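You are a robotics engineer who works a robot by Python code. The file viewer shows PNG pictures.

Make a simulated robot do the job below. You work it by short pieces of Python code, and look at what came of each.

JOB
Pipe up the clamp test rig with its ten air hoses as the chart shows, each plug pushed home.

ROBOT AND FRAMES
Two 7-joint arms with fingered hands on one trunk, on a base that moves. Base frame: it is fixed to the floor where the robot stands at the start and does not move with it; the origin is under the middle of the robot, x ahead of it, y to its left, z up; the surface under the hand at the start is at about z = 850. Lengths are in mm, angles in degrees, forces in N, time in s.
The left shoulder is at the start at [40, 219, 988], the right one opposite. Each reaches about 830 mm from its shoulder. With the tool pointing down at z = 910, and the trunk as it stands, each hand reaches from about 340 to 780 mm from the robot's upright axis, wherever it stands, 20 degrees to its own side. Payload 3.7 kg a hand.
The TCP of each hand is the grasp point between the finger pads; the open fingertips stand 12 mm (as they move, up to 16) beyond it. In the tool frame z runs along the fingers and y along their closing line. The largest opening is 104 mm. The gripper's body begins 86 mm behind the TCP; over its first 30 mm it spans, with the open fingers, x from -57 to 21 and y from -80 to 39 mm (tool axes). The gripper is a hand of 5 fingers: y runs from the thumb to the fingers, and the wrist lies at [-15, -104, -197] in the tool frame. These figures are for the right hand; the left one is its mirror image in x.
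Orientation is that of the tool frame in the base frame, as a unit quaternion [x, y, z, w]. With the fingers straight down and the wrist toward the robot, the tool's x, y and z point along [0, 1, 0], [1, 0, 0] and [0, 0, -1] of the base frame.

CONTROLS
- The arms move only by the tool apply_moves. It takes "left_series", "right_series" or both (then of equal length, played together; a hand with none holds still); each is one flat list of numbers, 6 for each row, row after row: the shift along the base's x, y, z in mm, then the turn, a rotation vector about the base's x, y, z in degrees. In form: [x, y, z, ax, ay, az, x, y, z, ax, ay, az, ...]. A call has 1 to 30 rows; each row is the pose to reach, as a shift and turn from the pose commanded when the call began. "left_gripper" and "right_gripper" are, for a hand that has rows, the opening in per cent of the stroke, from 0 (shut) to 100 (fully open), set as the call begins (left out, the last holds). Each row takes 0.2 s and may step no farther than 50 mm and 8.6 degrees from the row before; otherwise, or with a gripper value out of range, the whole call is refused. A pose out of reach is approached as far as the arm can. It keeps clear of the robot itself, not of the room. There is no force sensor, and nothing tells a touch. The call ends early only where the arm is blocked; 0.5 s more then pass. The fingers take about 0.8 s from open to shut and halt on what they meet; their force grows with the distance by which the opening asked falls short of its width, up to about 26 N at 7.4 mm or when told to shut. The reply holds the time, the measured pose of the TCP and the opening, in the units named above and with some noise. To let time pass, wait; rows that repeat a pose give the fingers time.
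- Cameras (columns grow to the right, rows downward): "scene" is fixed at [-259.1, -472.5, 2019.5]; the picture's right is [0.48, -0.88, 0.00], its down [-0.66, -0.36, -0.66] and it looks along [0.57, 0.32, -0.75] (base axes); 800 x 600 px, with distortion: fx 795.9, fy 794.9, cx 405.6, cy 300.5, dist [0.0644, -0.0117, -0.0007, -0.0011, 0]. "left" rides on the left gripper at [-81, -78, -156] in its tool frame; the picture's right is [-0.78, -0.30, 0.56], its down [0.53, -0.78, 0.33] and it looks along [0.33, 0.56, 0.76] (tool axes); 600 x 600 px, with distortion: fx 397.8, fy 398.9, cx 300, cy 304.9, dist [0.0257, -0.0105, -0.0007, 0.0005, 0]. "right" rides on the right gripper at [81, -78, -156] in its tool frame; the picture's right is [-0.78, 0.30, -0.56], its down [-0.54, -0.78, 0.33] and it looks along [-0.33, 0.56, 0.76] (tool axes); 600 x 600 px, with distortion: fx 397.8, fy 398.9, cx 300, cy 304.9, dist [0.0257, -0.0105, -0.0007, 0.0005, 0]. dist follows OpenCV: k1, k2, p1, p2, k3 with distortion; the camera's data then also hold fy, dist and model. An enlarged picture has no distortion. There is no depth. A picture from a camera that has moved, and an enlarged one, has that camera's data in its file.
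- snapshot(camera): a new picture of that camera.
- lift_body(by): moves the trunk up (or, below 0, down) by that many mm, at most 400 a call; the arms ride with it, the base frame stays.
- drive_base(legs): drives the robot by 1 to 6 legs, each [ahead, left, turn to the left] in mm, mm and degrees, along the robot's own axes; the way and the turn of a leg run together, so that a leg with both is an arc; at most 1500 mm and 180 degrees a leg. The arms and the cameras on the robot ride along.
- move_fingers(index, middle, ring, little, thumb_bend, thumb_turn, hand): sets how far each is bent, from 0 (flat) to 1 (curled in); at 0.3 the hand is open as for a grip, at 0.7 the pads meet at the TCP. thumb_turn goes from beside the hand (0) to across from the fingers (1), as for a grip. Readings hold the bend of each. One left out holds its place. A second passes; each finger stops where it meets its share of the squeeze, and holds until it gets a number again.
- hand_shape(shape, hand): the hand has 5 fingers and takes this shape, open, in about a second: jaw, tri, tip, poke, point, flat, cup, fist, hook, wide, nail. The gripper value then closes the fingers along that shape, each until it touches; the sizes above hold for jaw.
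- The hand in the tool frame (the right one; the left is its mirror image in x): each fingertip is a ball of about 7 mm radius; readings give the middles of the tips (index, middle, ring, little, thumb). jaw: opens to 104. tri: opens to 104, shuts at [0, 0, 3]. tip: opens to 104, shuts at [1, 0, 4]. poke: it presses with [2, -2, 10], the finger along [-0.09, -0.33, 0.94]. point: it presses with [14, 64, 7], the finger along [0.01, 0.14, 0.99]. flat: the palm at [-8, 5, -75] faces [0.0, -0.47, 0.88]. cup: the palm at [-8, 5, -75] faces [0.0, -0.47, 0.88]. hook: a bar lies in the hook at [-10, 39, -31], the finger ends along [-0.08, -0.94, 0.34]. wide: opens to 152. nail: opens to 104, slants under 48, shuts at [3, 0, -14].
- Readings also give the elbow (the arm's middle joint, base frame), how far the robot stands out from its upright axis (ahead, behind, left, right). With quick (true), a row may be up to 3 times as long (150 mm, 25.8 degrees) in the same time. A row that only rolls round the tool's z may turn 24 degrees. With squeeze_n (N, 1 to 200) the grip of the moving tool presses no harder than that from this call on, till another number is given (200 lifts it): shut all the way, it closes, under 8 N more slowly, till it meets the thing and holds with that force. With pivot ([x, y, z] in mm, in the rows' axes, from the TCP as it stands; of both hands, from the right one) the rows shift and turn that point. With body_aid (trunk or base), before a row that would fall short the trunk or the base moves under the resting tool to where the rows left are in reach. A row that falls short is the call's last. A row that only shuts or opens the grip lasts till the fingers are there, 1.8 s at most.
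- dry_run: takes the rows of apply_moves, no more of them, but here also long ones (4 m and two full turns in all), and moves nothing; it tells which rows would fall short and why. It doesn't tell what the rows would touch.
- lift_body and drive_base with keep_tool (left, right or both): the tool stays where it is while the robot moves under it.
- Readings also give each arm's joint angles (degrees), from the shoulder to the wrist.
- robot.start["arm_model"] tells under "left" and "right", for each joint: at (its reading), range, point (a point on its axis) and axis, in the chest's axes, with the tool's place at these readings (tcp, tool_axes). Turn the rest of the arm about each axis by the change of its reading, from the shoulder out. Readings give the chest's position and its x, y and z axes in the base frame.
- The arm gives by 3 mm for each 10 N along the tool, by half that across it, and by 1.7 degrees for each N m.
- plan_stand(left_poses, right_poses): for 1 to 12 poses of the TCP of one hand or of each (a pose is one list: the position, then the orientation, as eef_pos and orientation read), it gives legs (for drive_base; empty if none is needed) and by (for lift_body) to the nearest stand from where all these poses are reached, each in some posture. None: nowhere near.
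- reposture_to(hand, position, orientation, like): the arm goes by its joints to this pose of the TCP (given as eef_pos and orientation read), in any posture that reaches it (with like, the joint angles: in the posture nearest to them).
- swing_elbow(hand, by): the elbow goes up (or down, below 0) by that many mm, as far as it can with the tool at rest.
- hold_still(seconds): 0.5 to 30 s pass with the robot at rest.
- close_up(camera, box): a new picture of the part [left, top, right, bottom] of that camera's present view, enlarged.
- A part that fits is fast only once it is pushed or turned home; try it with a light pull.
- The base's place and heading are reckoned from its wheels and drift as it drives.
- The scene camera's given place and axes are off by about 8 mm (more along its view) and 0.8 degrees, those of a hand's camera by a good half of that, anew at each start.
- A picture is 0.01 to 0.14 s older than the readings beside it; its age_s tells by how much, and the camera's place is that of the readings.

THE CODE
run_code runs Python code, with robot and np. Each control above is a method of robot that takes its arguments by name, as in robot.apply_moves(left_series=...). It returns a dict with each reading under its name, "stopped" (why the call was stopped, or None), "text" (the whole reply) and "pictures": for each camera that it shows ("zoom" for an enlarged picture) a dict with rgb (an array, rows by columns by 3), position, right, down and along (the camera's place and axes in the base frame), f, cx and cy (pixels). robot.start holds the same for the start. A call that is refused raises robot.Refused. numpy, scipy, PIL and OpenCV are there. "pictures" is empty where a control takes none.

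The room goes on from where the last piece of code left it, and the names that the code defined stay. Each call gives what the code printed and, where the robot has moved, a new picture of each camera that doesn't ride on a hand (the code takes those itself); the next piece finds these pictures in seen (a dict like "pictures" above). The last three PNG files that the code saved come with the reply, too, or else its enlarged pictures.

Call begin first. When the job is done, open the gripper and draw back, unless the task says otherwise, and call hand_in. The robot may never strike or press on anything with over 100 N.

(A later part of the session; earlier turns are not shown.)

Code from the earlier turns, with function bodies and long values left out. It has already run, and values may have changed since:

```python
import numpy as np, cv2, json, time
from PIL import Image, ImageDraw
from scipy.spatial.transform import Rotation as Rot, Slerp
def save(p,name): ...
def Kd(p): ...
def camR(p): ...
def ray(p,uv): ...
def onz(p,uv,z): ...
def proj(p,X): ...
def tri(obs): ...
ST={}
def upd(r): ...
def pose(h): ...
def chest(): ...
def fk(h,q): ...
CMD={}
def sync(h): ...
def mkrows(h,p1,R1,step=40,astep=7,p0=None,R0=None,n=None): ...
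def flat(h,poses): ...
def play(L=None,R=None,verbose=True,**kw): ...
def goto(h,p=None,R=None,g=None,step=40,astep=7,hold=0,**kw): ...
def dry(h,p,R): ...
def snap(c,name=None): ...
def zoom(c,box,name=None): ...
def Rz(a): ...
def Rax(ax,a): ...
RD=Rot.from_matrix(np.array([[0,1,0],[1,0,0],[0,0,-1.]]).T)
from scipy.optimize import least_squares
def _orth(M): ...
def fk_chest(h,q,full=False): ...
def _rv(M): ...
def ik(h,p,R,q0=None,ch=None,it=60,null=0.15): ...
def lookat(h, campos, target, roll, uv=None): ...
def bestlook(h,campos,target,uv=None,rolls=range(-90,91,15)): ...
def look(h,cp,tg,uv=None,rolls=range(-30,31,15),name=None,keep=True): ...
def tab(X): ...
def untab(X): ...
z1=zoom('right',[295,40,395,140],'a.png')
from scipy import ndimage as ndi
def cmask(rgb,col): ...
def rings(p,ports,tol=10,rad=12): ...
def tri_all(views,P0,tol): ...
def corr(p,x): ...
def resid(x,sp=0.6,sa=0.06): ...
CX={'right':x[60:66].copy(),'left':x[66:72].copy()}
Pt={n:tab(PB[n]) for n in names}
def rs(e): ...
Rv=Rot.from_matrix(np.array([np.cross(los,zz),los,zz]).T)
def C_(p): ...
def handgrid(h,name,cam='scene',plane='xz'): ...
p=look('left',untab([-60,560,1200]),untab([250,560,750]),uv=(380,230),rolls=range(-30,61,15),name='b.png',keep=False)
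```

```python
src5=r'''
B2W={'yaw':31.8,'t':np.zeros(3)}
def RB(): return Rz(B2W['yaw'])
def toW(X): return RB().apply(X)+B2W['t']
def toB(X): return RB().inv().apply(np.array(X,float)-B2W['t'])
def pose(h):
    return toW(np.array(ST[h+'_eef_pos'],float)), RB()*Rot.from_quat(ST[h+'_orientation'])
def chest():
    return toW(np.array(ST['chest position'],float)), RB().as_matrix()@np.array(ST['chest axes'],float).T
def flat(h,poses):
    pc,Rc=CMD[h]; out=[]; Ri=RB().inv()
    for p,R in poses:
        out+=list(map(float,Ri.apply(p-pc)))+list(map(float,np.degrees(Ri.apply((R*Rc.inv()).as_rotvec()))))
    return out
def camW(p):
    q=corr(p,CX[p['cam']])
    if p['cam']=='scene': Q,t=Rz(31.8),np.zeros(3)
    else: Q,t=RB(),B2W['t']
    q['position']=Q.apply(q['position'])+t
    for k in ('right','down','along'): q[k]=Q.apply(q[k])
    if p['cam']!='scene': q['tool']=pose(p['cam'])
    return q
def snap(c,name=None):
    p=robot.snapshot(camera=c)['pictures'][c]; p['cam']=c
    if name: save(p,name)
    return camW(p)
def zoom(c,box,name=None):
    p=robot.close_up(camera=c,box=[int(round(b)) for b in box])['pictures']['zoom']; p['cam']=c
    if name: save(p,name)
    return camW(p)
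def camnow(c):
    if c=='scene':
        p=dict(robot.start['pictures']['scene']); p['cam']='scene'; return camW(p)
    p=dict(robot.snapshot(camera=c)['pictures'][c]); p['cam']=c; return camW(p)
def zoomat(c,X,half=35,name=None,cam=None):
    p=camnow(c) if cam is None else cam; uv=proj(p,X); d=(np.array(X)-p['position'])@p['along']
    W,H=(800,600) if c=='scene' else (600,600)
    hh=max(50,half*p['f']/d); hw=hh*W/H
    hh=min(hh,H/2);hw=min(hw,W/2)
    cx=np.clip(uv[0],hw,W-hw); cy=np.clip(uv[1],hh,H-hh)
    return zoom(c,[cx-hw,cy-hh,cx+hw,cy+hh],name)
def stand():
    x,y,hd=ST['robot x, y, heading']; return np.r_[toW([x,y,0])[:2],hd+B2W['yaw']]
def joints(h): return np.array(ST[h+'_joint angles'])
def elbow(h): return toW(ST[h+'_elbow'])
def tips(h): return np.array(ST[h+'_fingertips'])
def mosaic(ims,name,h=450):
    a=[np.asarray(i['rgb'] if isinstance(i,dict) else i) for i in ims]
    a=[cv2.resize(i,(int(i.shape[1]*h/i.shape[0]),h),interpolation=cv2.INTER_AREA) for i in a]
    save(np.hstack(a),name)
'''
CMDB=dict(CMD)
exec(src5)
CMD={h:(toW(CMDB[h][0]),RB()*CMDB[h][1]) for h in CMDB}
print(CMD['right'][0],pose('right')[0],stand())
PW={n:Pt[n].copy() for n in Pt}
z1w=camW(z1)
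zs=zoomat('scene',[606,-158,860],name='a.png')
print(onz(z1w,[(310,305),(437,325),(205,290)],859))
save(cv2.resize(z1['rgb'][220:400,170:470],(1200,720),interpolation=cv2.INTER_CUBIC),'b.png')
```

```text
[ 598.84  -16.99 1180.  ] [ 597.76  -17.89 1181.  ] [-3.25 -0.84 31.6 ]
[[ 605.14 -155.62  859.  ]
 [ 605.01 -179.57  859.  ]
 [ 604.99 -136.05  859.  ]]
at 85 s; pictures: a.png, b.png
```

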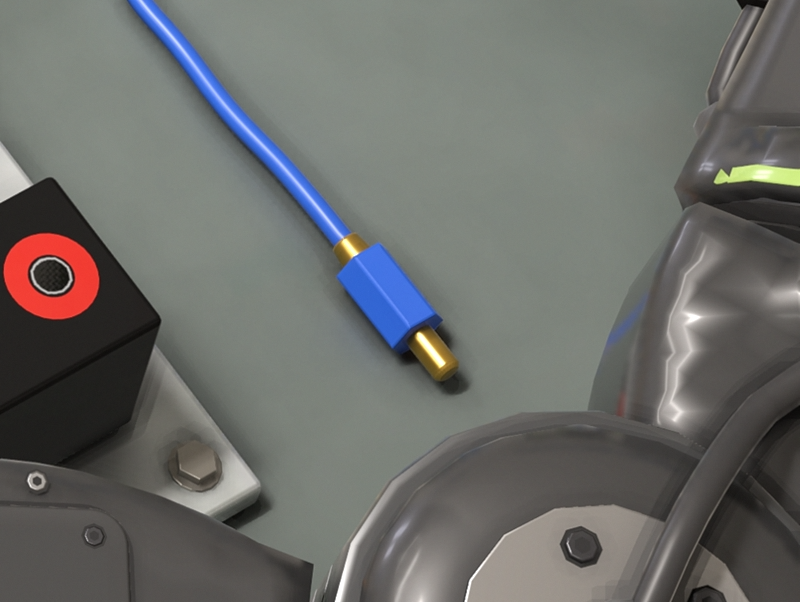

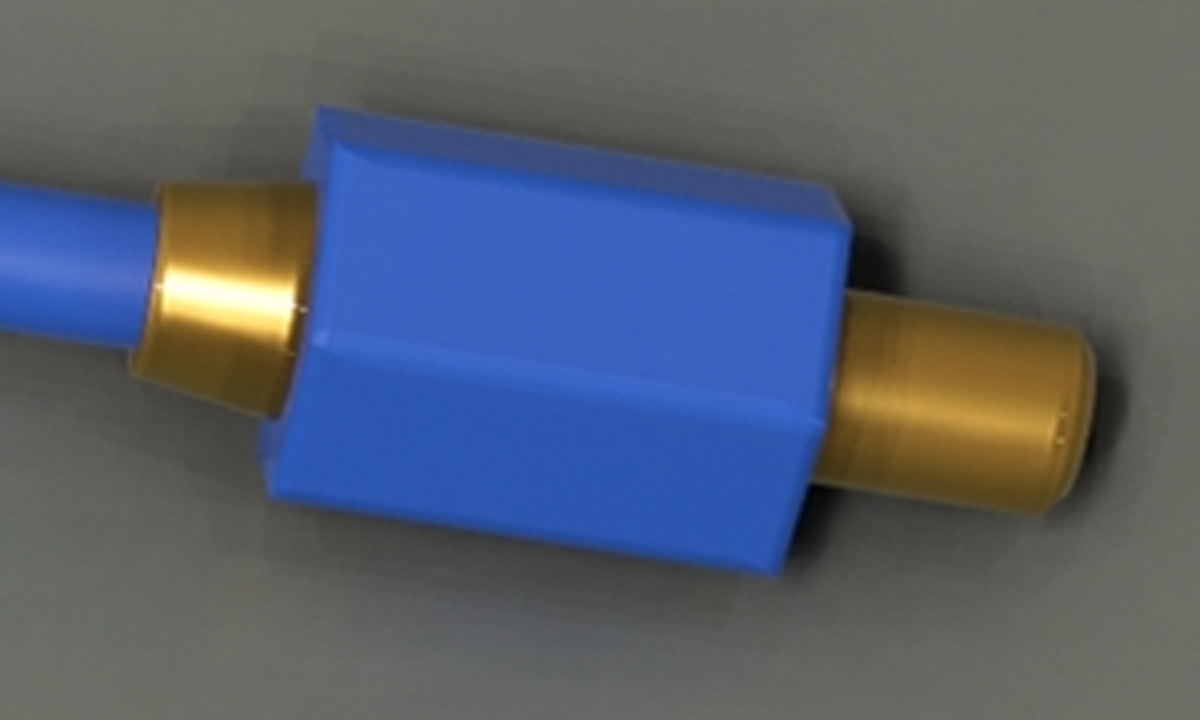

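```python
src6=r'''
DIM=dict(L=24.,AF=16.,rn=4.,ln=14.,r1=5.,r2=4.,lc=7.)
def plugparts(c,R,dim=None):
    d=DIM if dim is None else dim
    a6=np.radians(np.arange(6)*60.); an=np.linspace(0,2*np.pi,20,endpoint=False)
    def ring(r,z,a): return np.c_[r*np.cos(a),r*np.sin(a),np.full(len(a),z)]
    rc=d['AF']/np.sqrt(3); L=d['L']/2
    body=np.r_[ring(rc,-L,a6),ring(rc,L,a6)]
    nip=np.r_[ring(d['rn'],L,an),ring(d['rn'],L+d['ln']-1.0,an),ring(d['rn']-0.9,L+d['ln'],an)]
    col=np.r_[ring(d['r1'],-L,an),ring(d['r2'],-L-d['lc'],an)]
    M=R.as_matrix()
    return [c+X@M.T for X in (body,nip,col)]
def plugmask(rgb,col,brass=True):
    hsv=cv2.cvtColor(cv2.GaussianBlur(np.asarray(rgb).astype(np.uint8),(0,0),0.8),cv2.COLOR_RGB2HSV).astype(int); H,S_,V_=hsv[...,0],hsv[...,1],hsv[...,2]
    if col=='b': m=(H>102)&(H<122)&(S_>85)&(V_>45)
    if col=='y': m=(H>17)&(H<32)&(S_>110)&(V_>55)
    if col=='r': m=((H<8)|(H>172))&(S_>115)&(V_>45)
    if col=='g': m=(H>55)&(H<82)&(S_>95)&(V_>35)
    br=(H>11)&(H<31)&(((S_>100)&(V_>38))|((V_>225)&(S_>25)))
    return m,br
def _hull(uv):
    i=cv2.convexHull(uv.astype(np.float32),returnPoints=False).ravel(); return i
def _inside(poly,pts,m=0):
    e=np.roll(poly,-1,0)-poly; n=np.c_[e[:,1],-e[:,0]]; n/=np.linalg.norm(n,axis=1)[:,None]+1e-9
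    n*=np.sign(((poly-poly.mean(0))*n).sum(1))[:,None]
    return (((pts[:,None,:]-poly[None])*n[None]).sum(2).max(1))<m
def segdist(P,a,b):
    d=b-a; t=np.clip(((P-a)@d)/(d@d+1e-9),0,1); return np.linalg.norm(P-a-t[:,None]*d,axis=1)
def samples(p,c,R,dim=None,occ=(),parts=(0,1,2),zmin=None):
    PP=plugparts(c,R,dim); UV=[proj(p,X) for X in PP]; HI=[_hull(u) for u in UV]; out=[]
    dep=(c-p['position'])@p['along']; s=p['f']/dep
    hose=proj(p,np.array([c-R.apply([0,0,17]),c-R.apply([0,0,40])]))
    for k in parts:
        h=HI[k]; u=UV[k]; cen=u[h].mean(0)
        for i,j in zip(h,np.roll(h,-1)):
            e=u[j]-u[i]; l=np.linalg.norm(e)
            if l<0.25*s: continue
            n=np.array([e[1],-e[0]])/l; n*=np.sign(n@(u[i]-cen))
            m=max(1,int(l/s/0.8)); t=(np.arange(m)+.5)/m; q=u[i]+t[:,None]*e
            ok=np.ones(m,bool)
            for k2 in range(3):
                if k2!=k: ok&=~_inside(UV[k2][HI[k2]],q,0.5*s)
            ok&=segdist(q,hose[0],hose[1])>3.9*s
            for (A,B,r) in occ:
                if min((A-p['position'])@p['along'],(B-p['position'])@p['along'])<20: continue
                ab=proj(p,np.array([A,B])); ok&=segdist(q,ab[0],ab[1])>r*p['f']/((A-p['position'])@p['along'])
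            if zmin is not None: ok&=(PP[k][i][2]+t*(PP[k][j][2]-PP[k][i][2]))>zmin
            for tt,qq in zip(t[ok],q[ok]): out.append((k,i,j,tt,qq[0],qq[1],n[0],n[1]))
    return np.array(out).reshape(-1,8),s
def matches(p,col,c,R,w,dim=None,occ=(),parts=(0,1,2),zmin=None):
    key='_m'+col
    if key not in p:
        m,br=plugmask(p['rgb'],col); p[key]=(cv2.GaussianBlur(m.astype(np.float32),(0,0),1.0),cv2.GaussianBlur(cv2.morphologyEx(br.astype(np.uint8),cv2.MORPH_CLOSE,np.ones((5,5))).astype(np.float32),(0,0),1.0))
    Sm,s=samples(p,c,R,dim,occ,parts,zmin)
    if not len(Sm): return Sm,s
    W=int(w*s)+2; ts=np.arange(-W,W+1,1.0); keep=[]
    xy=Sm[:,None,4:6]+ts[None,:,None]*Sm[:,None,6:8]
    Hh,Ww=p[key][0].shape
    inb=(xy.min((1,2))>=0)&(xy[...,0].max(1)<Ww-1)&(xy[...,1].max(1)<Hh-1)
    vb=ndi.map_coordinates(p[key][0],[xy[...,1],xy[...,0]],order=1); vn=ndi.map_coordinates(p[key][1],[xy[...,1],xy[...,0]],order=1)
    for r in range(len(Sm)):
        if not inb[r]: continue
        v=vb[r] if Sm[r,0]==0 else vn[r]
        cr=np.nonzero((v[:-1]>=.5)&(v[1:]<.5))[0]
        if not len(cr): continue
        tt=ts[cr]+(v[cr]-.5)/(v[cr]-v[cr+1]); t=tt[np.argmin(np.abs(tt))]
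        row=Sm[r].copy(); row[4:6]+=t*row[6:8]; keep.append(row)
    return np.array(keep).reshape(-1,8),s
def axisrot(a,ref=(0,0,1),spin=0):
    # plug frame: z along the nipple, y (a flat's normal) toward ref
    a=np.array(a,float);a/=np.linalg.norm(a); y=np.array(ref,float); y=y-a*(a@y); y/=np.linalg.norm(y)
    return Rot.from_matrix(np.array([np.cross(y,a),y,a]).T)*Rz(spin)
def fitplug(views,col,c,R,ws=(4,3,2,1.2,0.8,0.6),prior=None,fitdim=False,occ=None,parts=(0,1,2),zmin=None,shift=0.0):
    # prior(c,R) -> residuals; shift: sigma (mm) of a free sideways shift of each view after the first
    c=np.array(c,float); dim=dict(DIM); keys=list(dim); nv=len(views); sh=np.zeros((nv,2))
    if occ is None: occ=[()]*nv
    for w in ws:
        vs=[corr(p,np.r_[sh[i],0,0,0,0]) for i,p in enumerate(views)]
        MM=[]
        for p,q,o in zip(views,vs,occ):
            MM.append(matches(q,col,c,R,w,dim,o,parts,zmin))
            if '_m'+col in q: p['_m'+col]=q['_m'+col]
        def f(x,raw=False):
            c2=c+x[:3]; R2=Rot.from_rotvec(x[3:6]/15)*R
            d2=dict(zip(keys,np.array([dim[k] for k in keys])+x[6:13])) if fitdim else dim
            PP=plugparts(c2,R2,d2); X=np.concatenate(PP); off=np.array([0,len(PP[0]),len(PP[0])+len(PP[1])]); out=[]
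            s2=sh+np.r_[[[0,0]],x[13:].reshape(-1,2)]*(shift>0)
            for i,(p,(M,s)) in enumerate(zip(views,MM)):
                if not len(M): continue
                k=M[:,0].astype(int); A=X[off[k]+M[:,1].astype(int)]; B=X[off[k]+M[:,2].astype(int)]
                Cm=camR(p); u=proj(p,A+M[:,3:4]*(B-A)-Cm[:,:2]@s2[i])
                out.append(((u-M[:,4:6])*M[:,6:8]).sum(1)/s)
            r=np.concatenate(out) if out else np.zeros(0)
            if raw: return r
            sg=max(0.15,w/5); r=np.sign(r)*np.sqrt(np.log1p((r/sg)**2))*sg/0.3
            pr=[r,x*0.05]
            if prior is not None: pr.append(np.asarray(prior(c2,R2),float))
            if shift>0: pr.append(s2[1:].ravel()/shift)
            return np.concatenate(pr)
        so=least_squares(f,np.zeros(13+2*(nv-1)),max_nfev=12); x=so.x; r=f(x,True)
        c=c+x[:3]; R=Rot.from_rotvec(x[3:6]/15)*R
        if shift>0: sh=sh+np.r_[[[0,0]],x[13:].reshape(-1,2)]
        if fitdim: dim=dict(zip(keys,np.array([dim[k] for k in keys])+x[6:13]))
    return dict(c=c,R=R,a=R.apply([0,0,1]),dim=dim,n=[len(m[0]) for m in MM],inl=int((np.abs(r)<0.3).sum()),rms=float(np.sqrt(np.mean(np.minimum(r**2,0.25)))) if len(r) else 9,sh=sh,M=MM)
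def overlay(p,c,R,dim=None,M=None,pts=(),img=None):
    im=(np.asarray(p['rgb']).copy() if img is None else img)
    for X in plugparts(c,R,dim):
        u=proj(p,X); h=u[_hull(u)]
        cv2.polylines(im,[np.round(h*16).astype(np.int32)],True,(255,0,255),1,cv2.LINE_AA,4)
    if M is not None:
        for r in M: cv2.circle(im,(int(round(r[4])),int(round(r[5]))),1,(0,255,255),-1)
    for X in pts:
        u=proj(p,X); cv2.drawMarker(im,(int(round(u[0])),int(round(u[1]))),(255,255,255),cv2.MARKER_CROSS,10,1)
    return im
def crop(im,p,c,half=32,size=450):
    u=proj(p,c); s=p['f']/((c-p['position'])@p['along']); k=size/(2*half*s)
    return cv2.warpAffine(im,np.array([[k,0,size/2-k*u[0]],[0,k,size/2-k*u[1]]]),(size,size),flags=cv2.INTER_CUBIC if k>1 else cv2.INTER_AREA)
def showfit(views,F,name,half=32,pts=()):
    mosaic([crop(overlay(corr(p,np.r_[F['sh'][i],0,0,0,0]),F['c'],F['R'],F['dim'],F['M'][i][0],pts),p,F['c'],half) for i,p in enumerate(views)],name)
'''
exec(src6)
t0=time.time()
F=fitplug([z1w,zs],'b',[605,-155.6,859],axisrot([0,-1,0]),fitdim=True,shift=0.7,ws=(3,3,2,1.2,.8,.6,.6))
print(time.time()-t0,{k:v for k,v in F.items() if k not in('M','R')},F['R'].as_matrix())
showfit([z1w,zs],F,'a.png')
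```

```text
1.5560808181762695 {'c': array([ 605.23, -155.27,  858.25]), 'a': array([-0.  , -1.  , -0.01]), 'dim': {'L': np.float64(24.10295615721641), 'AF': np.float64(14.514520291911479), 'rn': np.float64(3.8650625606586), 'ln': np.float64(12.717251913719563), 'r1': np.float64(4.847659643903165), 'r2': np.float64(3.8334115479423385), 'lc': np.float64(6.669846553903139)}, 'n': [127, 122], 'inl': 239, 'rms': 0.12820525779532937, 'sh': array([[ 0.  ,  0.  ],
       [ 1.14, -0.23]])} [[ 1.   -0.06 -0.  ]
 [-0.   -0.01 -1.  ]
 [ 0.06  1.   -0.01]]
at 85 s; pictures: a.png
```

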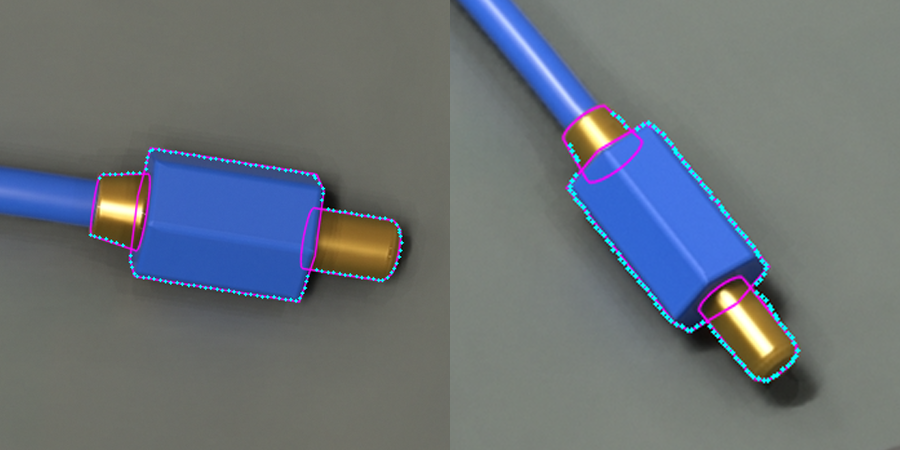

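```python
src7=r'''
DIM=dict(L=24.1,AF=14.5,rn=3.87,ln=12.7,r1=4.85,r2=3.83,lc=6.7)
GP=np.array([0,0,3.7])
def unit(v): v=np.array(v,float); return v/np.linalg.norm(v)
def az(a): return np.array([np.cos(np.radians(a)),np.sin(np.radians(a)),0])
UP=np.array([0,0,1.])
def gripR(h,a,e,th=40):
    a=unit(a); e=np.array(e,float); e=unit(e-a*(a@e)); c,s=np.cos(np.radians(th)),np.sin(np.radians(th))
    z=a*c+e*s; x=(-a*s+e*c)*(1 if h=='right' else -1)
    return Rot.from_matrix(np.array([x,np.cross(z,x),z]).T)
def gripP(h,c,a,e,th=40):
    R=gripR(h,a,e,th); return np.array(c,float)-R.apply(GP),R
def chestat(u,v,hd,z): return np.array([u,v,z])+az(hd)*6, Rz(hd).as_matrix()
SEED={'right':[[90,50,-70,90,-70,90,-110],[90,50,-70,90,110,-90,70],[50,30,-40,80,-60,70,-120],[50,30,-40,80,100,-70,40]],
      'left':[[90,50,-70,90,110,-90,70],[90,50,-70,90,-70,90,-110],[50,30,-40,80,100,-70,40],[50,30,-40,80,-60,70,-120]]}
'''
exec(src7)
def show(h,P,ch,seeds=(0,1)):
    for s in seeds:
        q,e,m=ik(h,*P,q0=SEED[h][s],ch=ch); el=ch[0]+ch[1]@fk_chest(h,q,True)[2][3]
        print('   ',h,s,np.round(q),round(e,1),round(m),'elbow',np.round(el))
for z in (1050,1189):
    ch=chestat(-200,530,0,z); print('z',z)
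    print(' pick'); show('right',gripP('right',[309,373,858],az(-90),-UP),ch); show('left',gripP('left',[305,683,858],az(90),-UP),ch)
    ch=chestat(-150,-50,0,z)
    print(' ins'); 
    for e in (45,90): show('right',gripP('right',PW['Sr']+[0,0,12],-UP,az(e)),ch)
    for e in (-45,-90): show('left',gripP('left',PW['Ir']+[0,0,12],-UP,az(e)),ch)
```

```text
z 1050
 pick
    right 0 [ 113.    8. -127.  101. -116.   96. -106.] 0.0 19 elbow [ 141.  282. 1162.]
    right 1 [ 108.   11. -121.  101.   60. -101.   71.] 0.0 14 elbow [ 147.  266. 1138.]
    left 0 [ 108.   10. -122.  102.   61. -101.   72.] 0.0 14 elbow [ 146.  789. 1141.]
    left 1 [ 113.    7. -127.  102. -115.   96. -105.] 0.0 19 elbow [ 140.  774. 1163.]
 ins
    right 0 [ 101.   28. -101.   92. -132.   68.  -45.] 0.0 32 elbow [ 179. -401. 1100.]
    right 1 [ 80.  27. -72.  92.  34. -81. 119.] 0.0 34 elbow [ 182. -396. 1006.]
    right 0 [  85.   35.  -78.   75.  -95.   46. -127.] 0.0 45 elbow [ 164. -436. 1032.]
    right 1 [ 78.  33. -65.  75.  78. -52.  52.] 0.0 56 elbow [ 165. -428. 1002.]
    left 0 [ 80.  24. -72.  91.  33. -82. 120.] 0.0 33 elbow [ 188.  283. 1006.]
    left 1 [ 101.   25. -102.   91. -132.   68.  -44.] 0.0 32 elbow [ 184.  287. 1104.]
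    left 0 [ 79.  32. -66.  75.  76. -52.  54.] 0.0 55 elbow [ 170.  319. 1003.]
    left 1 [  86.   33.  -79.   75.  -96.   45. -125.] 0.0 47 elbow [ 169.  327. 1034.]
z 1189
 pick
    right 0 [  91.    6. -130.   91. -130.   95. -100.] 0.0 17 elbow [ 162.  295. 1185.]
    right 1 [  81.   12. -115.   91.   35. -105.   70.] 0.0 10 elbow [ 153.  260. 1131.]
    left 0 [  81.   12. -115.   91.   36. -105.   71.] 0.0 10 elbow [ 154.  795. 1133.]
    left 1 [  92.    5. -130.   91. -130.   96.  -99.] 0.0 17 elbow [ 162.  761. 1186.]
 ins
    right 0 [  86.   26. -106.   88. -149.   61.  -34.] 0.0 15 elbow [ 187. -390. 1164.]
    right 1 [ 56.  23. -62.  88.  13. -73. 116.] 0.0 42 elbow [ 148. -377. 1032.]
    right 0 [  73.   33.  -83.   71.  -98.   31. -132.] 0.0 40 elbow [ 159. -428. 1112.]
    right 1 [ 64.  32. -67.  71.  74. -39.  45.] 0.0 55 elbow [ 150. -419. 1076.]
    left 0 [ 56.  21. -63.  86.  12. -73. 117.] 0.0 42 elbow [ 152.  264. 1030.]
    left 1 [  87.   23. -108.   86. -148.   62.  -33.] 0.0 16 elbow [ 193.  276. 1168.]
    left 0 [ 65.  30. -68.  71.  72. -39.  48.] 0.0 53 elbow [ 155.  311. 1076.]
    left 1 [  74.   32.  -85.   71. -100.   30. -128.] 0.0 44 elbow [ 164.  319. 1114.]
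at 85 s; pictures: none, as the robot has not moved
```

```python
src8=r'''
def sync(h):
    t=robot.dry_run(**{h+'_series':[0.]*6})['text']
    p,R=pose(h)
    try:
        T=np.array(json.loads(t.split('(base frame): ')[1].split('\n')[0]))
        pc=(toW(T)-R.apply(tips(h))).mean(0)
        CMD[h]=(pc if np.linalg.norm(pc-p)<25 else p,R)
    except Exception as ex:
        print('sync',ex); CMD[h]=(p,R)
def play(L=None,R=None,verbose=True,**kw):
    seq={k:v for k,v in (('left',L),('right',R)) if v}
    n=max(len(v) for v in seq.values())
    for k in seq: seq[k]=list(seq[k])+[seq[k][-1]]*(n-len(seq[k]))
    i=0
    while i<n:
        j=min(n,i+30)
        for k,v in seq.items():
            for jj in range(i,j):
                if np.degrees((v[jj][1]*CMD[k][1].inv()).magnitude())>165: j=jj; break
        a={k+'_series':flat(k,v[i:j]) for k,v in seq.items()}
        r=upd(robot.apply_moves(**a,**kw)); ST['text']=r['text']
        short=('short' in r['text'])
        for k,v in seq.items():
            CMD[k]=v[j-1]; p,Q=pose(k)
            e=np.linalg.norm(p-CMD[k][0]); ea=np.degrees((Q*CMD[k][1].inv()).magnitude())
            if r.get('stopped') or short or e>6 or ea>3:
                print('!!',k,'err',round(e,1),round(ea,1),p,ST[k+'_joint angles'])
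        if r.get('stopped') or short:
            print([l for l in r['text'].split('\n') if 'short' in l or 'stop' in l or 'block' in l])
            for k in seq: sync(k)
            return False
        i=j
    return True
def check(**seq):
    # dry run of whole row lists (thinned to 30 rows)
    a={}
    n=max(len(v) for v in seq.values())
    idx=np.unique(np.round(np.linspace(0,n-1,min(n,30))).astype(int))
    for k,v in seq.items():
        v=list(v)+[v[-1]]*(n-len(v)); a[k+'_series']=flat(k,[v[i] for i in idx])
    t=robot.dry_run(**a)['text']; ok=t.startswith('every row')
    if not ok: print([l for l in t.split('\n') if 'fingertips' not in l])
    return ok
def path(h,way,step=40,astep=7):
    rows=[]; p0,R0=CMD[h]
    for p,R in way:
        p=p0 if p is None else np.array(p,float); R=R0 if R is None else R
        rows+=mkrows(h,p,R,step,astep,p0,R0); p0,R0=p,R
    return rows
def go(h,way,step=40,astep=7,hold=1,g=None,chk=True,**kw):
    rows=path(h,way,step,astep); rows+=[rows[-1]]*hold
    if chk and not check(**{h:rows}): return False
    if g is not None: kw[h+'_gripper']=g
    return play(**{h[0].upper():rows},**kw)
def go2(wl,wr,step=40,astep=7,hold=1,**kw):
    L=[];R=[]; cur={h:CMD[h] for h in CMD}
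    for a,b in zip(wl,wr):
        tg={}
        for h,(p,Q) in (('left',a),('right',b)):
            tg[h]=(cur[h][0] if p is None else np.array(p,float),cur[h][1] if Q is None else Q)
        n=max(len(mkrows(h,*tg[h],step,astep,*cur[h])) for h in tg)
        L+=mkrows('left',*tg['left'],step,astep,*cur['left'],n=n); R+=mkrows('right',*tg['right'],step,astep,*cur['right'],n=n); cur=tg
    L+=[L[-1]]*hold; R+=[R[-1]]*hold
    if not check(left=L,right=R): return False
    return play(L=L,R=R,**kw)
def drive(way,**kw):
    # way: list of stands (u,v,heading); turns and shifts are separate legs
    u,v,hd=stand(); legs=[]
    for (u2,v2,h2) in way:
        d=Rz(-hd).apply([u2-u,v2-v,0])
        if np.linalg.norm(d)>3: legs.append([float(d[0]),float(d[1]),0.])
        if abs(h2-hd)>0.5: legs.append([0.,0.,float(h2-hd)])
        u,v,hd=u2,v2,h2
    r=upd(robot.drive_base(legs=legs,**kw)); sync('left'); sync('right'); print('stand',stand()); return r
def lift(z,**kw):
    r=upd(robot.lift_body(by=float(z-chest()[0][2]),**kw)); sync('left'); sync('right'); return r
def rel(p,yaw=0):
    u,v,hd=stand(); return np.array([u,v,0])+Rz(hd).apply(p), Rz(hd+yaw)*RD
def state():
    print('stand',stand(),'chest z',chest()[0][2])
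    for h in ('left','right'): print(h,pose(h)[0],'cmd',CMD[h][0],'q',joints(h),'open',ST[h+'_opening'],'elbow',elbow(h))
'''
exec(src8)
print(go('left',[(CMD['left'][0]+[0,0,190],None),rel([380,230,1220],-20)]))
print(go('right',[rel([380,-230,1220],20)]))
state()
```

```text
True
True
stand [-3.25 -0.84 31.6 ] chest z 1191.3999999999999
left [ 199.03  394.62 1219.7 ] cmd [ 199.89  394.18 1220.  ] q [113.9  65.7 -67.4 120.7  99.2 -93.1  39.2] open 104.2 elbow [-117.33  516.39 1256.7 ]
right [ 439.66    1.39 1219.4 ] cmd [ 440.93    2.38 1220.  ] q [ 117.6   66.6  -71.4  121.6  -80.2   91.5 -140.7] open 103.5 elbow [ 405.53 -339.22 1264.  ]
at 93 s; pictures: scene
```

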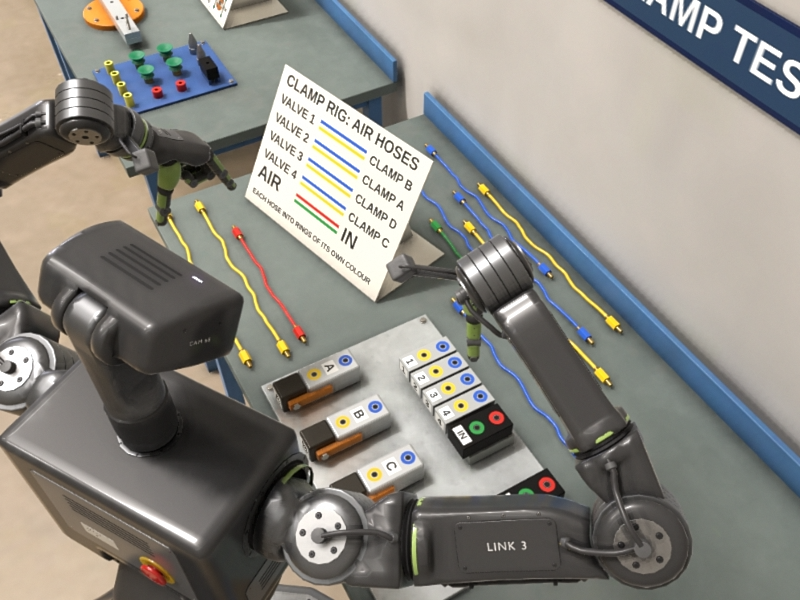

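```python
pL0=snap('left','a.png'); SC_init=snap('scene')
r=drive([(-200,0,0),(-200,500,0)]); print(r['stopped'])
state()
pR=snap('right','b.png'); pL=snap('left','c.png')
```

```text
stand [-196.75  485.85   -0.1 ]
None
stand [-196.75  485.85   -0.1 ] chest z 1191.5999999999997
left [ 181.95  713.83 1219.8 ] cmd [ 181.73  715.56 1219.06] q [113.9  65.8 -67.4 120.9  99.2 -93.   39.2] open 104.2 elbow [ -25.29  988.68 1258.7 ]
right [ 179.75  253.59 1219.4 ] cmd [ 179.8   255.34 1220.  ] q [ 117.6   66.6  -71.4  121.5  -80.1   91.7 -140.6] open 103.5 elbow [ -30.62  -16.28 1264.2 ]
at 99 s; pictures: scene, a.png, b.png, c.png
```

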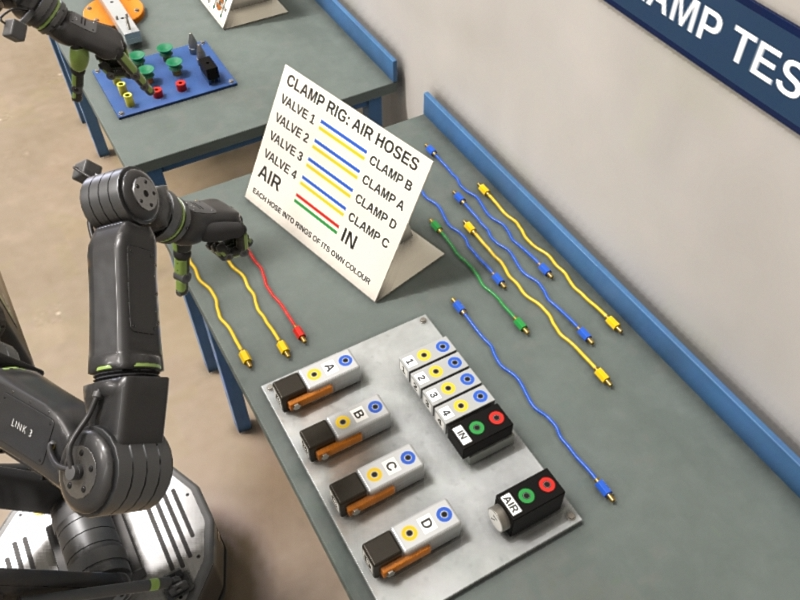

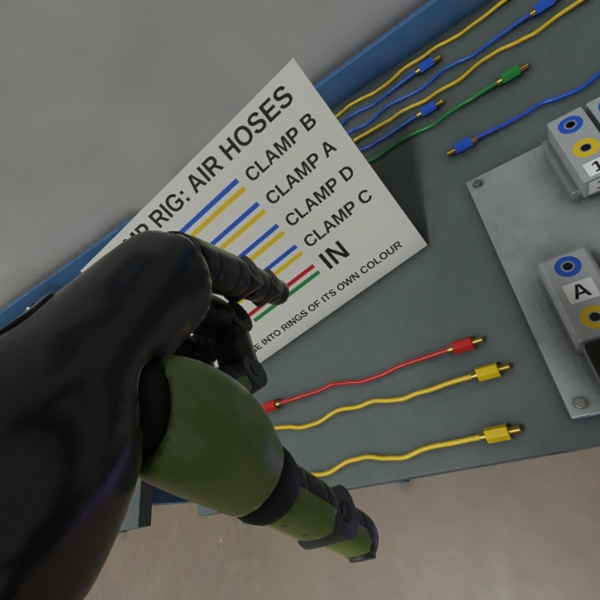

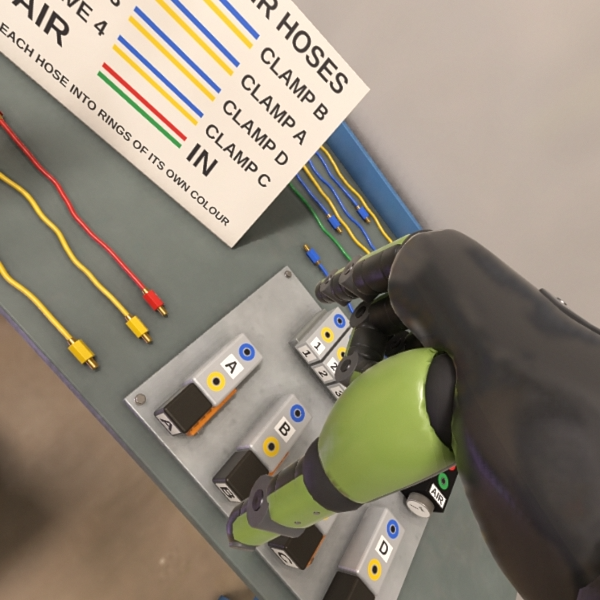

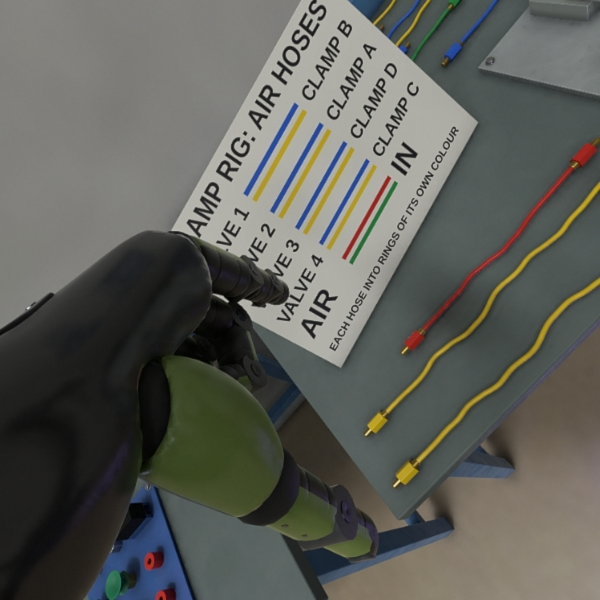

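```python
src9=r'''
def movecam(p,yaw,t):
    Q=Rz(yaw); q=dict(p); q['position']=Q.apply(p['position'])+t
    for k in ('right','down','along'): q[k]=Q.apply(p[k])
    if 'tool' in p: q['tool']=(Q.apply(p['tool'][0])+t,Q*p['tool'][1])
    return q
def applyreg(yaw,t):
    Q=Rz(yaw); B2W['yaw']+=yaw; B2W['t']=Q.apply(B2W['t'])+t
    for h in CMD: CMD[h]=(Q.apply(CMD[h][0])+t,Q*CMD[h][1])
FILLED=set()
def register(pics,tol=16,apply=True,sy=1.0):
    P={n:X for n,X in PW.items() if n not in FILLED}
    ds=[rings(p,P,tol) for p in pics]
    if sum(map(len,ds))<2: print('too few rings',ds); return None
    c0=np.mean([PW[n] for d in ds for n in d],0)
    def tr(x): return x[0], c0+np.r_[x[1:3],0]-Rz(x[0]).apply(c0)
    def f(x):
        out=[[x[0]/sy*0.3]]
        for p,d in zip(pics,ds):
            q=movecam(p,*tr(x))
            for n in d: out.append((onz(q,d[n],PW[n][2])-PW[n])[:2])
        return np.concatenate(out)
    so=least_squares(f,np.zeros(3),loss='soft_l1',f_scale=0.7)
    print('reg',[list(d) for d in ds],so.x,'res',np.abs(so.fun).max().round(2))
    if apply: applyreg(*tr(so.x))
    return [movecam(p,*tr(so.x)) for p in pics]
'''
exec(src9)
print(rings(pR,PW,25).keys(), [ (n,proj(pR,PW[n])) for n in ('Ay','Ab','By','Bb','Dy')])
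out=register([pR],tol=20)
print(tri([(pL0,(293,59)),(SC_init,(422,150)),(out[0],(369,90))]), tri([(pL0,(427,244)),(SC_init,(377,302)),(out[0],(233,248))]))
print(stand())
```

```text
dict_keys(['Ay', 'Ab', 'By', 'Bb', 'Dy', 'Db', '1y', '1b', 'Sg']) [('Ay', array([209.49, 377.47])), ('Ab', array([240.49, 347.63])), ('By', array([266.09, 442.07])), ('Bb', array([292.31, 408.35])), ('Dy', array([371.1 , 563.17]))]
reg [['Ay', 'Ab', 'By', 'Bb', 'Dy', 'Db', '1y', '1b', 'Sg']] [ 0.95 -0.61  9.76] res 0.38
(array([ 597.02,  411.33, 1130.68]), [5.822122119731354, 8.109329587395017, 7.088103239332116]) (array([478.77, 375.19, 850.77]), [1.599108530986332, 0.28950466117712664, 1.2181238776573062])
[-203.85  486.12    0.85]
at 99 s; pictures: none, as the robot has not moved
```

```python
src10=r'''
def fingerocc(h,tool=None,r=10.5):
    p,R=pose(h) if tool is None else tool; T=tips(h); i,t=T[0],T[4]
    return [(p+R.apply(i),p+R.apply(i+[0,10,-22]),r),(p+R.apply(t),p+R.apply(t+[0,-9,-22]),r),(p+R.apply(t+[0,-9,-22]),p+R.apply(t+[0,-25,-55]),r+2)]
def findbody(p,col,c,z=858,rad=25):
    m,br=plugmask(p['rgb'],col); s=p['f']/((c-p['position'])@p['along'])
    dt=cv2.distanceTransform(ndi.binary_fill_holes(m).astype(np.uint8),cv2.DIST_L2,5)/s
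    lab,n=ndi.label(dt>5.2); best=None
    for l in range(1,n+1):
        yy,xx=np.nonzero(lab==l)
        if len(xx)<8*s*s: continue
        X=onz(p,(xx.mean(),yy.mean()),z); d=np.linalg.norm((X-c)[:2])
        if d<rad and (best is None or d<best[0]): best=(d,X)
    return None if best is None else best[1]
def locate(h,col,c,a,name='a.png',z=858.,rad=20,sz=0.3):
    c=np.array(c,float); p=zoomat(h,c,40); X=findbody(p,col,c,z,rad)
    if X is None: print('body not found'); X=c
    pr=lambda c2,R2:[(c2[2]-z)/sz*3,R2.apply([0,0,1])[2]/0.01]
    Fs=[fitplug([p],col,X,axisrot(a,spin=s),prior=pr,occ=[fingerocc(h)],ws=(4,3,2,1.2,.8)) for s in (0,30)]
    F=max(Fs,key=lambda F:F['inl']); showfit([p],F,name,half=40)
    y=F['R'].apply([0,1,0]); sp=np.degrees(np.arctan2(np.cross(UP,y)@F['a'],y@UP))
    print('plug',F['c'],'az',round(np.degrees(np.arctan2(F['a'][1],F['a'][0])),1),'spin',round((sp+30)%60-30),'inl',F['inl'],F['n'],round(F['rms'],2))
    F['p']=p; return F
'''
exec(src10)
lift(1130)
c=np.array([309,373,858.]); a=az(-90)
P,R=gripP('right',c+[0,0,70],a,-UP)
print(go('right',[(np.r_[P[:2]-[40,0],1060],R),(P,R)],g=32,hold=2))
state()
snap('right','b.png')
F=locate('right','r',c,a)
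```

```text
True
stand [-203.74  486.31    0.85] chest z 1130.6999999999998
left [ 171.11  724.1  1156.7 ] cmd [ 170.77  721.99 1157.1 ] q [113.7  65.8 -67.3 121.2  99.1 -93.   39.5] open 104.2 elbow [ -38.12  990.22 1197.9 ]
right [310.24 375.45 929.6 ] cmd [309.   375.83 930.38] q [ 107.9    4.  -123.1   94.9 -116.1   99.7 -106.6] open 34.0 elbow [ 148.14  268.67 1220.6 ]
plug [314.15 373.29 858.  ] az -90.1 spin -2 inl 77 [81] 0.12
at 104 s; pictures: scene, b.png, a.png
```

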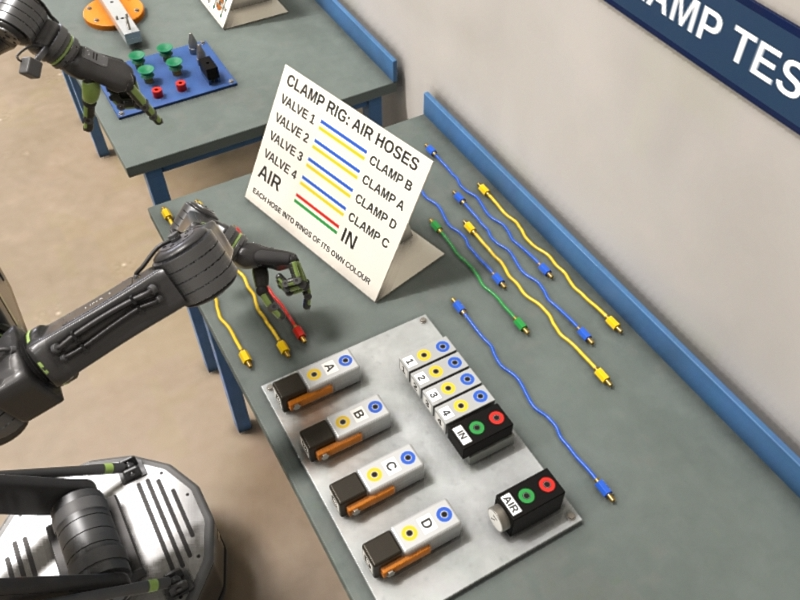

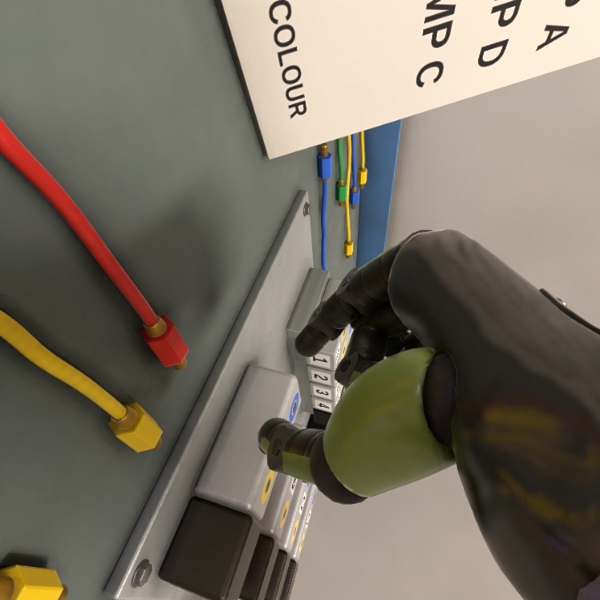

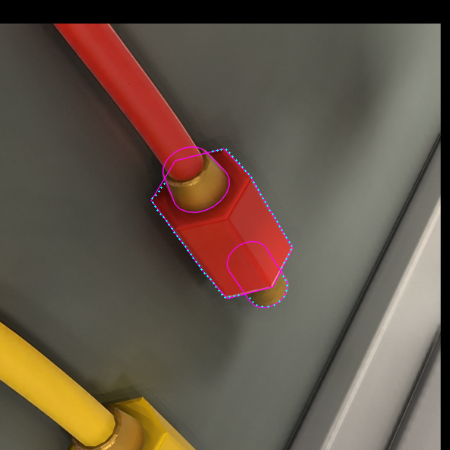

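```python
zs=zoomat('scene',F['c']+[0,0,20],50)
Fs=fitplug([zs],'r',F['c'],F['R'],prior=lambda c2,R2:[(c2[2]-858)*10,R2.apply([0,0,1])[2]/0.01]); print(Fs['c'],Fs['a'],Fs['inl'])
F2=fitplug([F['p'],zs],'r',F['c'],F['R'],shift=0.7); print(F2['c'],F2['a'],F2['sh'],F2['inl'])
c=(F['c']+Fs['c'])/2
P,R=gripP('right',c+[0,0,20],a,-UP)
go('right',[(P,R)],step=15,hold=2)
F=locate('right','r',c,a)
p,Q=pose('right'); print(p-P)
zs=zoomat('scene',F['c']+[0,0,20],50)
T=p+Q.apply(tips('right'))
save(overlay(zs,F['c'],F['R'],pts=T[[0,4]]),'b.png')
save(overlay(F['p'],F['c'],F['R'],pts=T[[0,4]]),'a.png')
```

```text
[314.78 373.21 858.  ] [ 0.01 -1.   -0.01] 74
[314.12 373.36 858.06] [-0.   -1.   -0.01] [[ 0.    0.  ]
 [-0.91  0.3 ]] 132
plug [312.3  376.54 857.96] az -89.1 spin 1 inl 61 [67] 0.17
[-0.09  1.07 -1.88]
at 105 s; pictures: scene, b.png, a.png
```

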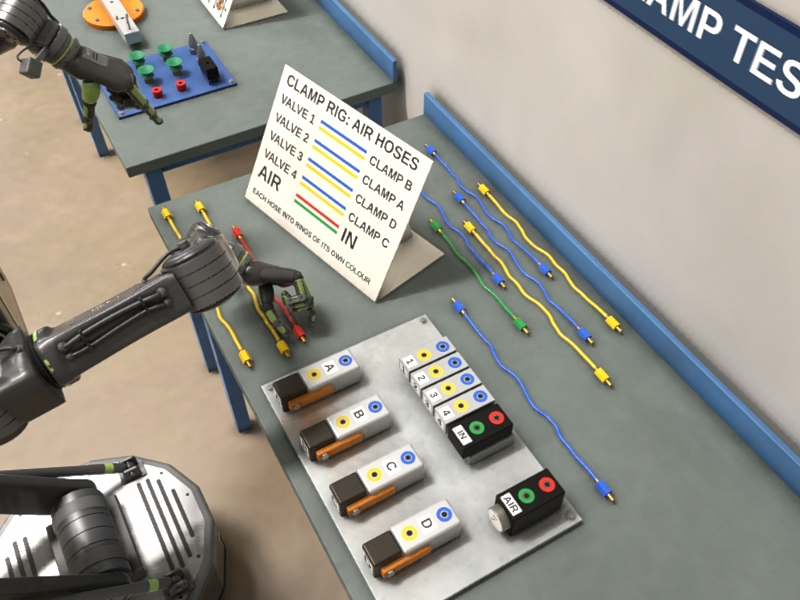

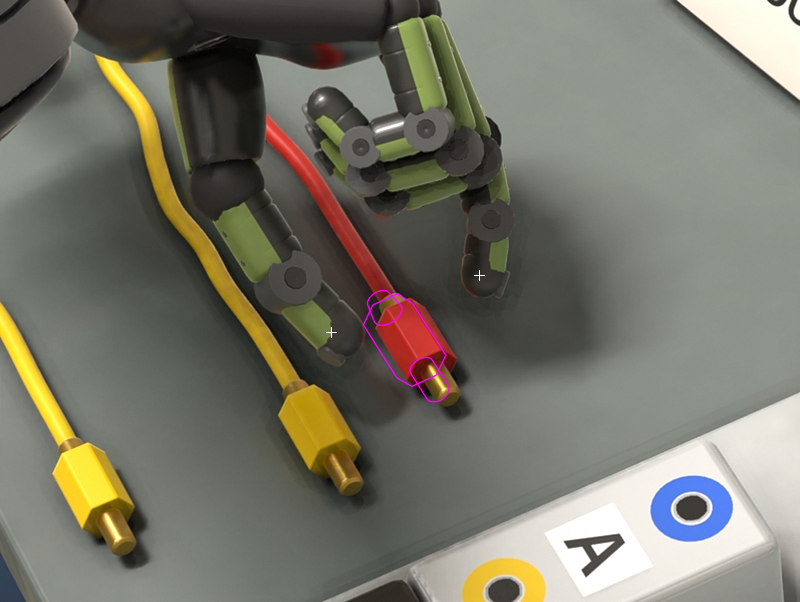

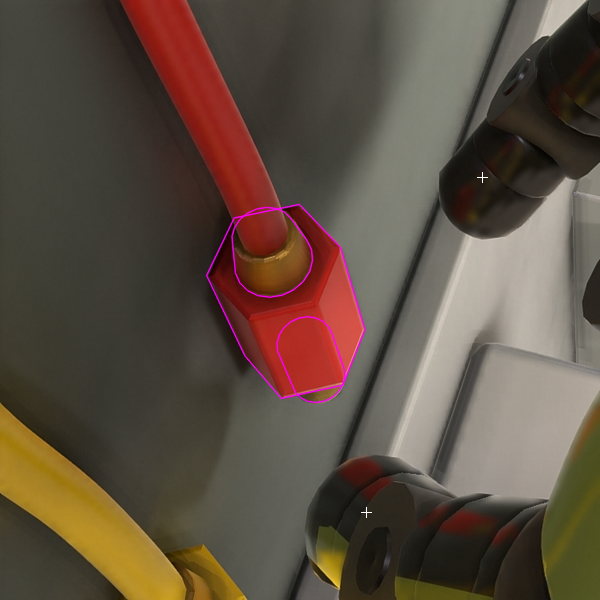

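```python
c=np.array([314.4,373.3,858.8])
P,R=gripP('right',c,a,-UP)
go('right',[(P,R)],step=7,hold=2)
print(pose('right')[0]-P)
z0=zoomat('right',c,40); s0=zoomat('scene',c,40)
go('right',[(P,R)],hold=5,g=0)
print(pose('right')[0]-P,ST['right_opening'],tips('right')[[0,4]])
z1=zoomat('right',c,40); s1=zoomat('scene',c,40)
mosaic([z0,z1],'a.png');mosaic([s0,s1],'b.png')
```

```text
[0.75 0.56 0.52]
[-0.15  0.11  2.22] 11.0 [[ 0.7 12.8  3.3]
 [-0.2 -9.9  2.3]]
at 109 s; pictures: scene, a.png, b.png
```

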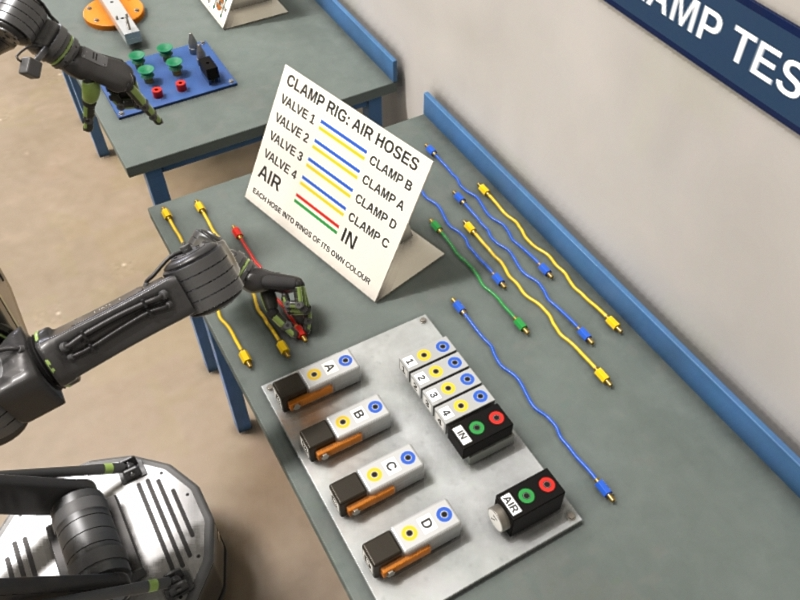

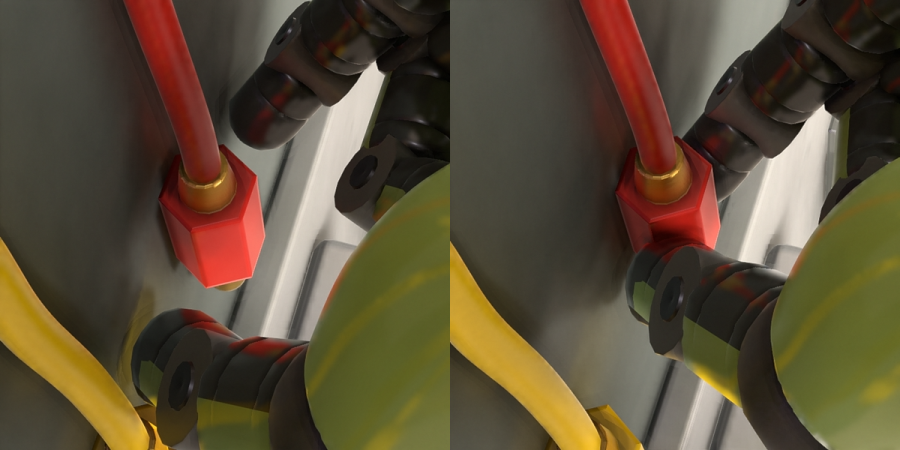

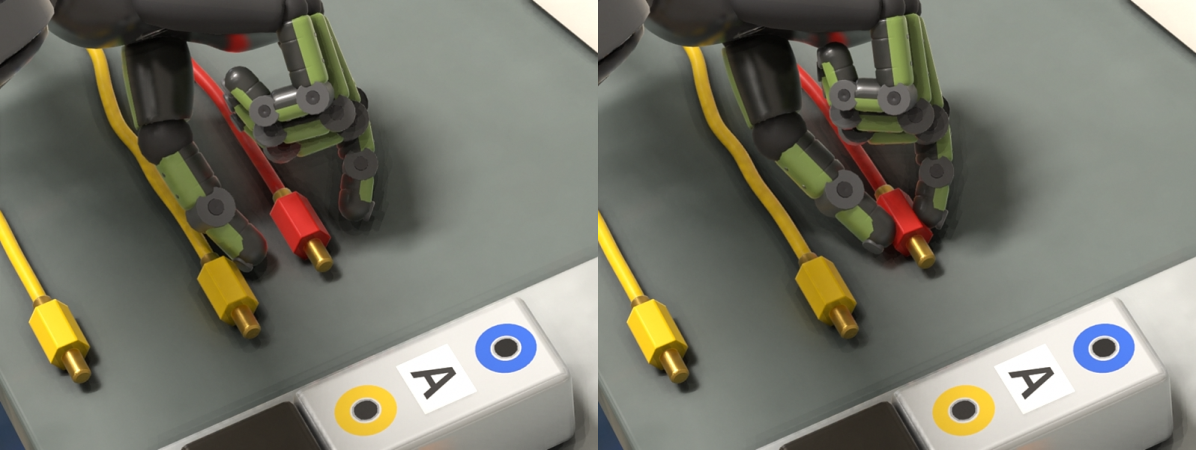

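```python
go('right',[(P+[0,0,50],R)],step=10,hold=3)
print(ST['right_opening'],tips('right')[[0,4]])
src11=r'''
HELD={}
def heldW(h,tool=None):
    p,R=pose(h) if tool is None else tool; c,Q=HELD[h]; return p+R.apply(c),R*Q
def nominal(h,th=40,spin=0):
    s=1 if h=='right' else -1; t=np.radians(th)
    return GP.copy(),axisrot([-s*np.sin(t),0,np.cos(t)],ref=[0,1,0],spin=spin)
def tooldesc(h):
    c,Q=HELD[h]; a=Q.apply([0,0,1]); s=1 if h=='right' else -1; y=Q.apply([0,1,0])
    y0=unit(np.array([0,1,0])-a*a[1]); sp=np.degrees(np.arctan2(np.cross(y0,y)@a,y0@y))
    return 'c %s th %.1f side %.1f spin %.0f'%(c,np.degrees(np.arctan2(-s*a[0],a[2])),np.degrees(np.arcsin(a[1])),(sp+30)%60-30)
def inhand(h,col,cams,name='a.png',multi=False,shift=1.0,zmin=None,ws=(3,2,1.2,.8,.6)):
    tool=pose(h); c,Q=heldW(h,tool); vs=[zoomat(k,c,36) for k in cams]; oc=[fingerocc(h,tool,r=9)]*len(vs)
    T=tips(h); ym=(T[0][1]+T[4][1])/2
    def pr(c2,R2):
        cl=tool[1].inv().apply(c2-tool[0]); return [(cl[1]-ym)/1.0,cl[0]/4,(cl[2]-3)/4]
    starts=[Q]
    if multi:
        s=1 if h=='right' else -1
        starts=[Rax(tool[1].apply([0,1,0]),d)*Q*Rz(sp) for d in multi for sp in (0,30)]
    Fs=[fitplug(vs,col,c,Q0,prior=pr,occ=oc,shift=shift,ws=ws,zmin=zmin) for Q0 in starts]
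    F=max(Fs,key=lambda F:F['inl'])
    HELD[h]=(tool[1].inv().apply(F['c']-tool[0]),tool[1].inv()*F['R'])
    print(h,tooldesc(h),'| inl',F['inl'],F['n'],round(F['rms'],2),'sh',F['sh'][1:].ravel())
    if name: showfit(vs,F,name)
    F['vs']=vs; return F
'''
exec(src11)
HELD['right']=nominal('right',spin=30)
F=inhand('right','r',['right','scene'],multi=(-10,0,10))
zoomat('scene',[310,500,900],200,'b.png')
```

```text
0.1 [[ 2.1  5.4  4.3]
 [-2.3 -1.7  1.9]]
right c [-0.1   1.88  3.37] th 29.5 side -38.2 spin -26 | inl 2 [0, 3] 0.29 sh [-0.03 -0.01]
at 111 s; pictures: scene, a.png, b.png
```

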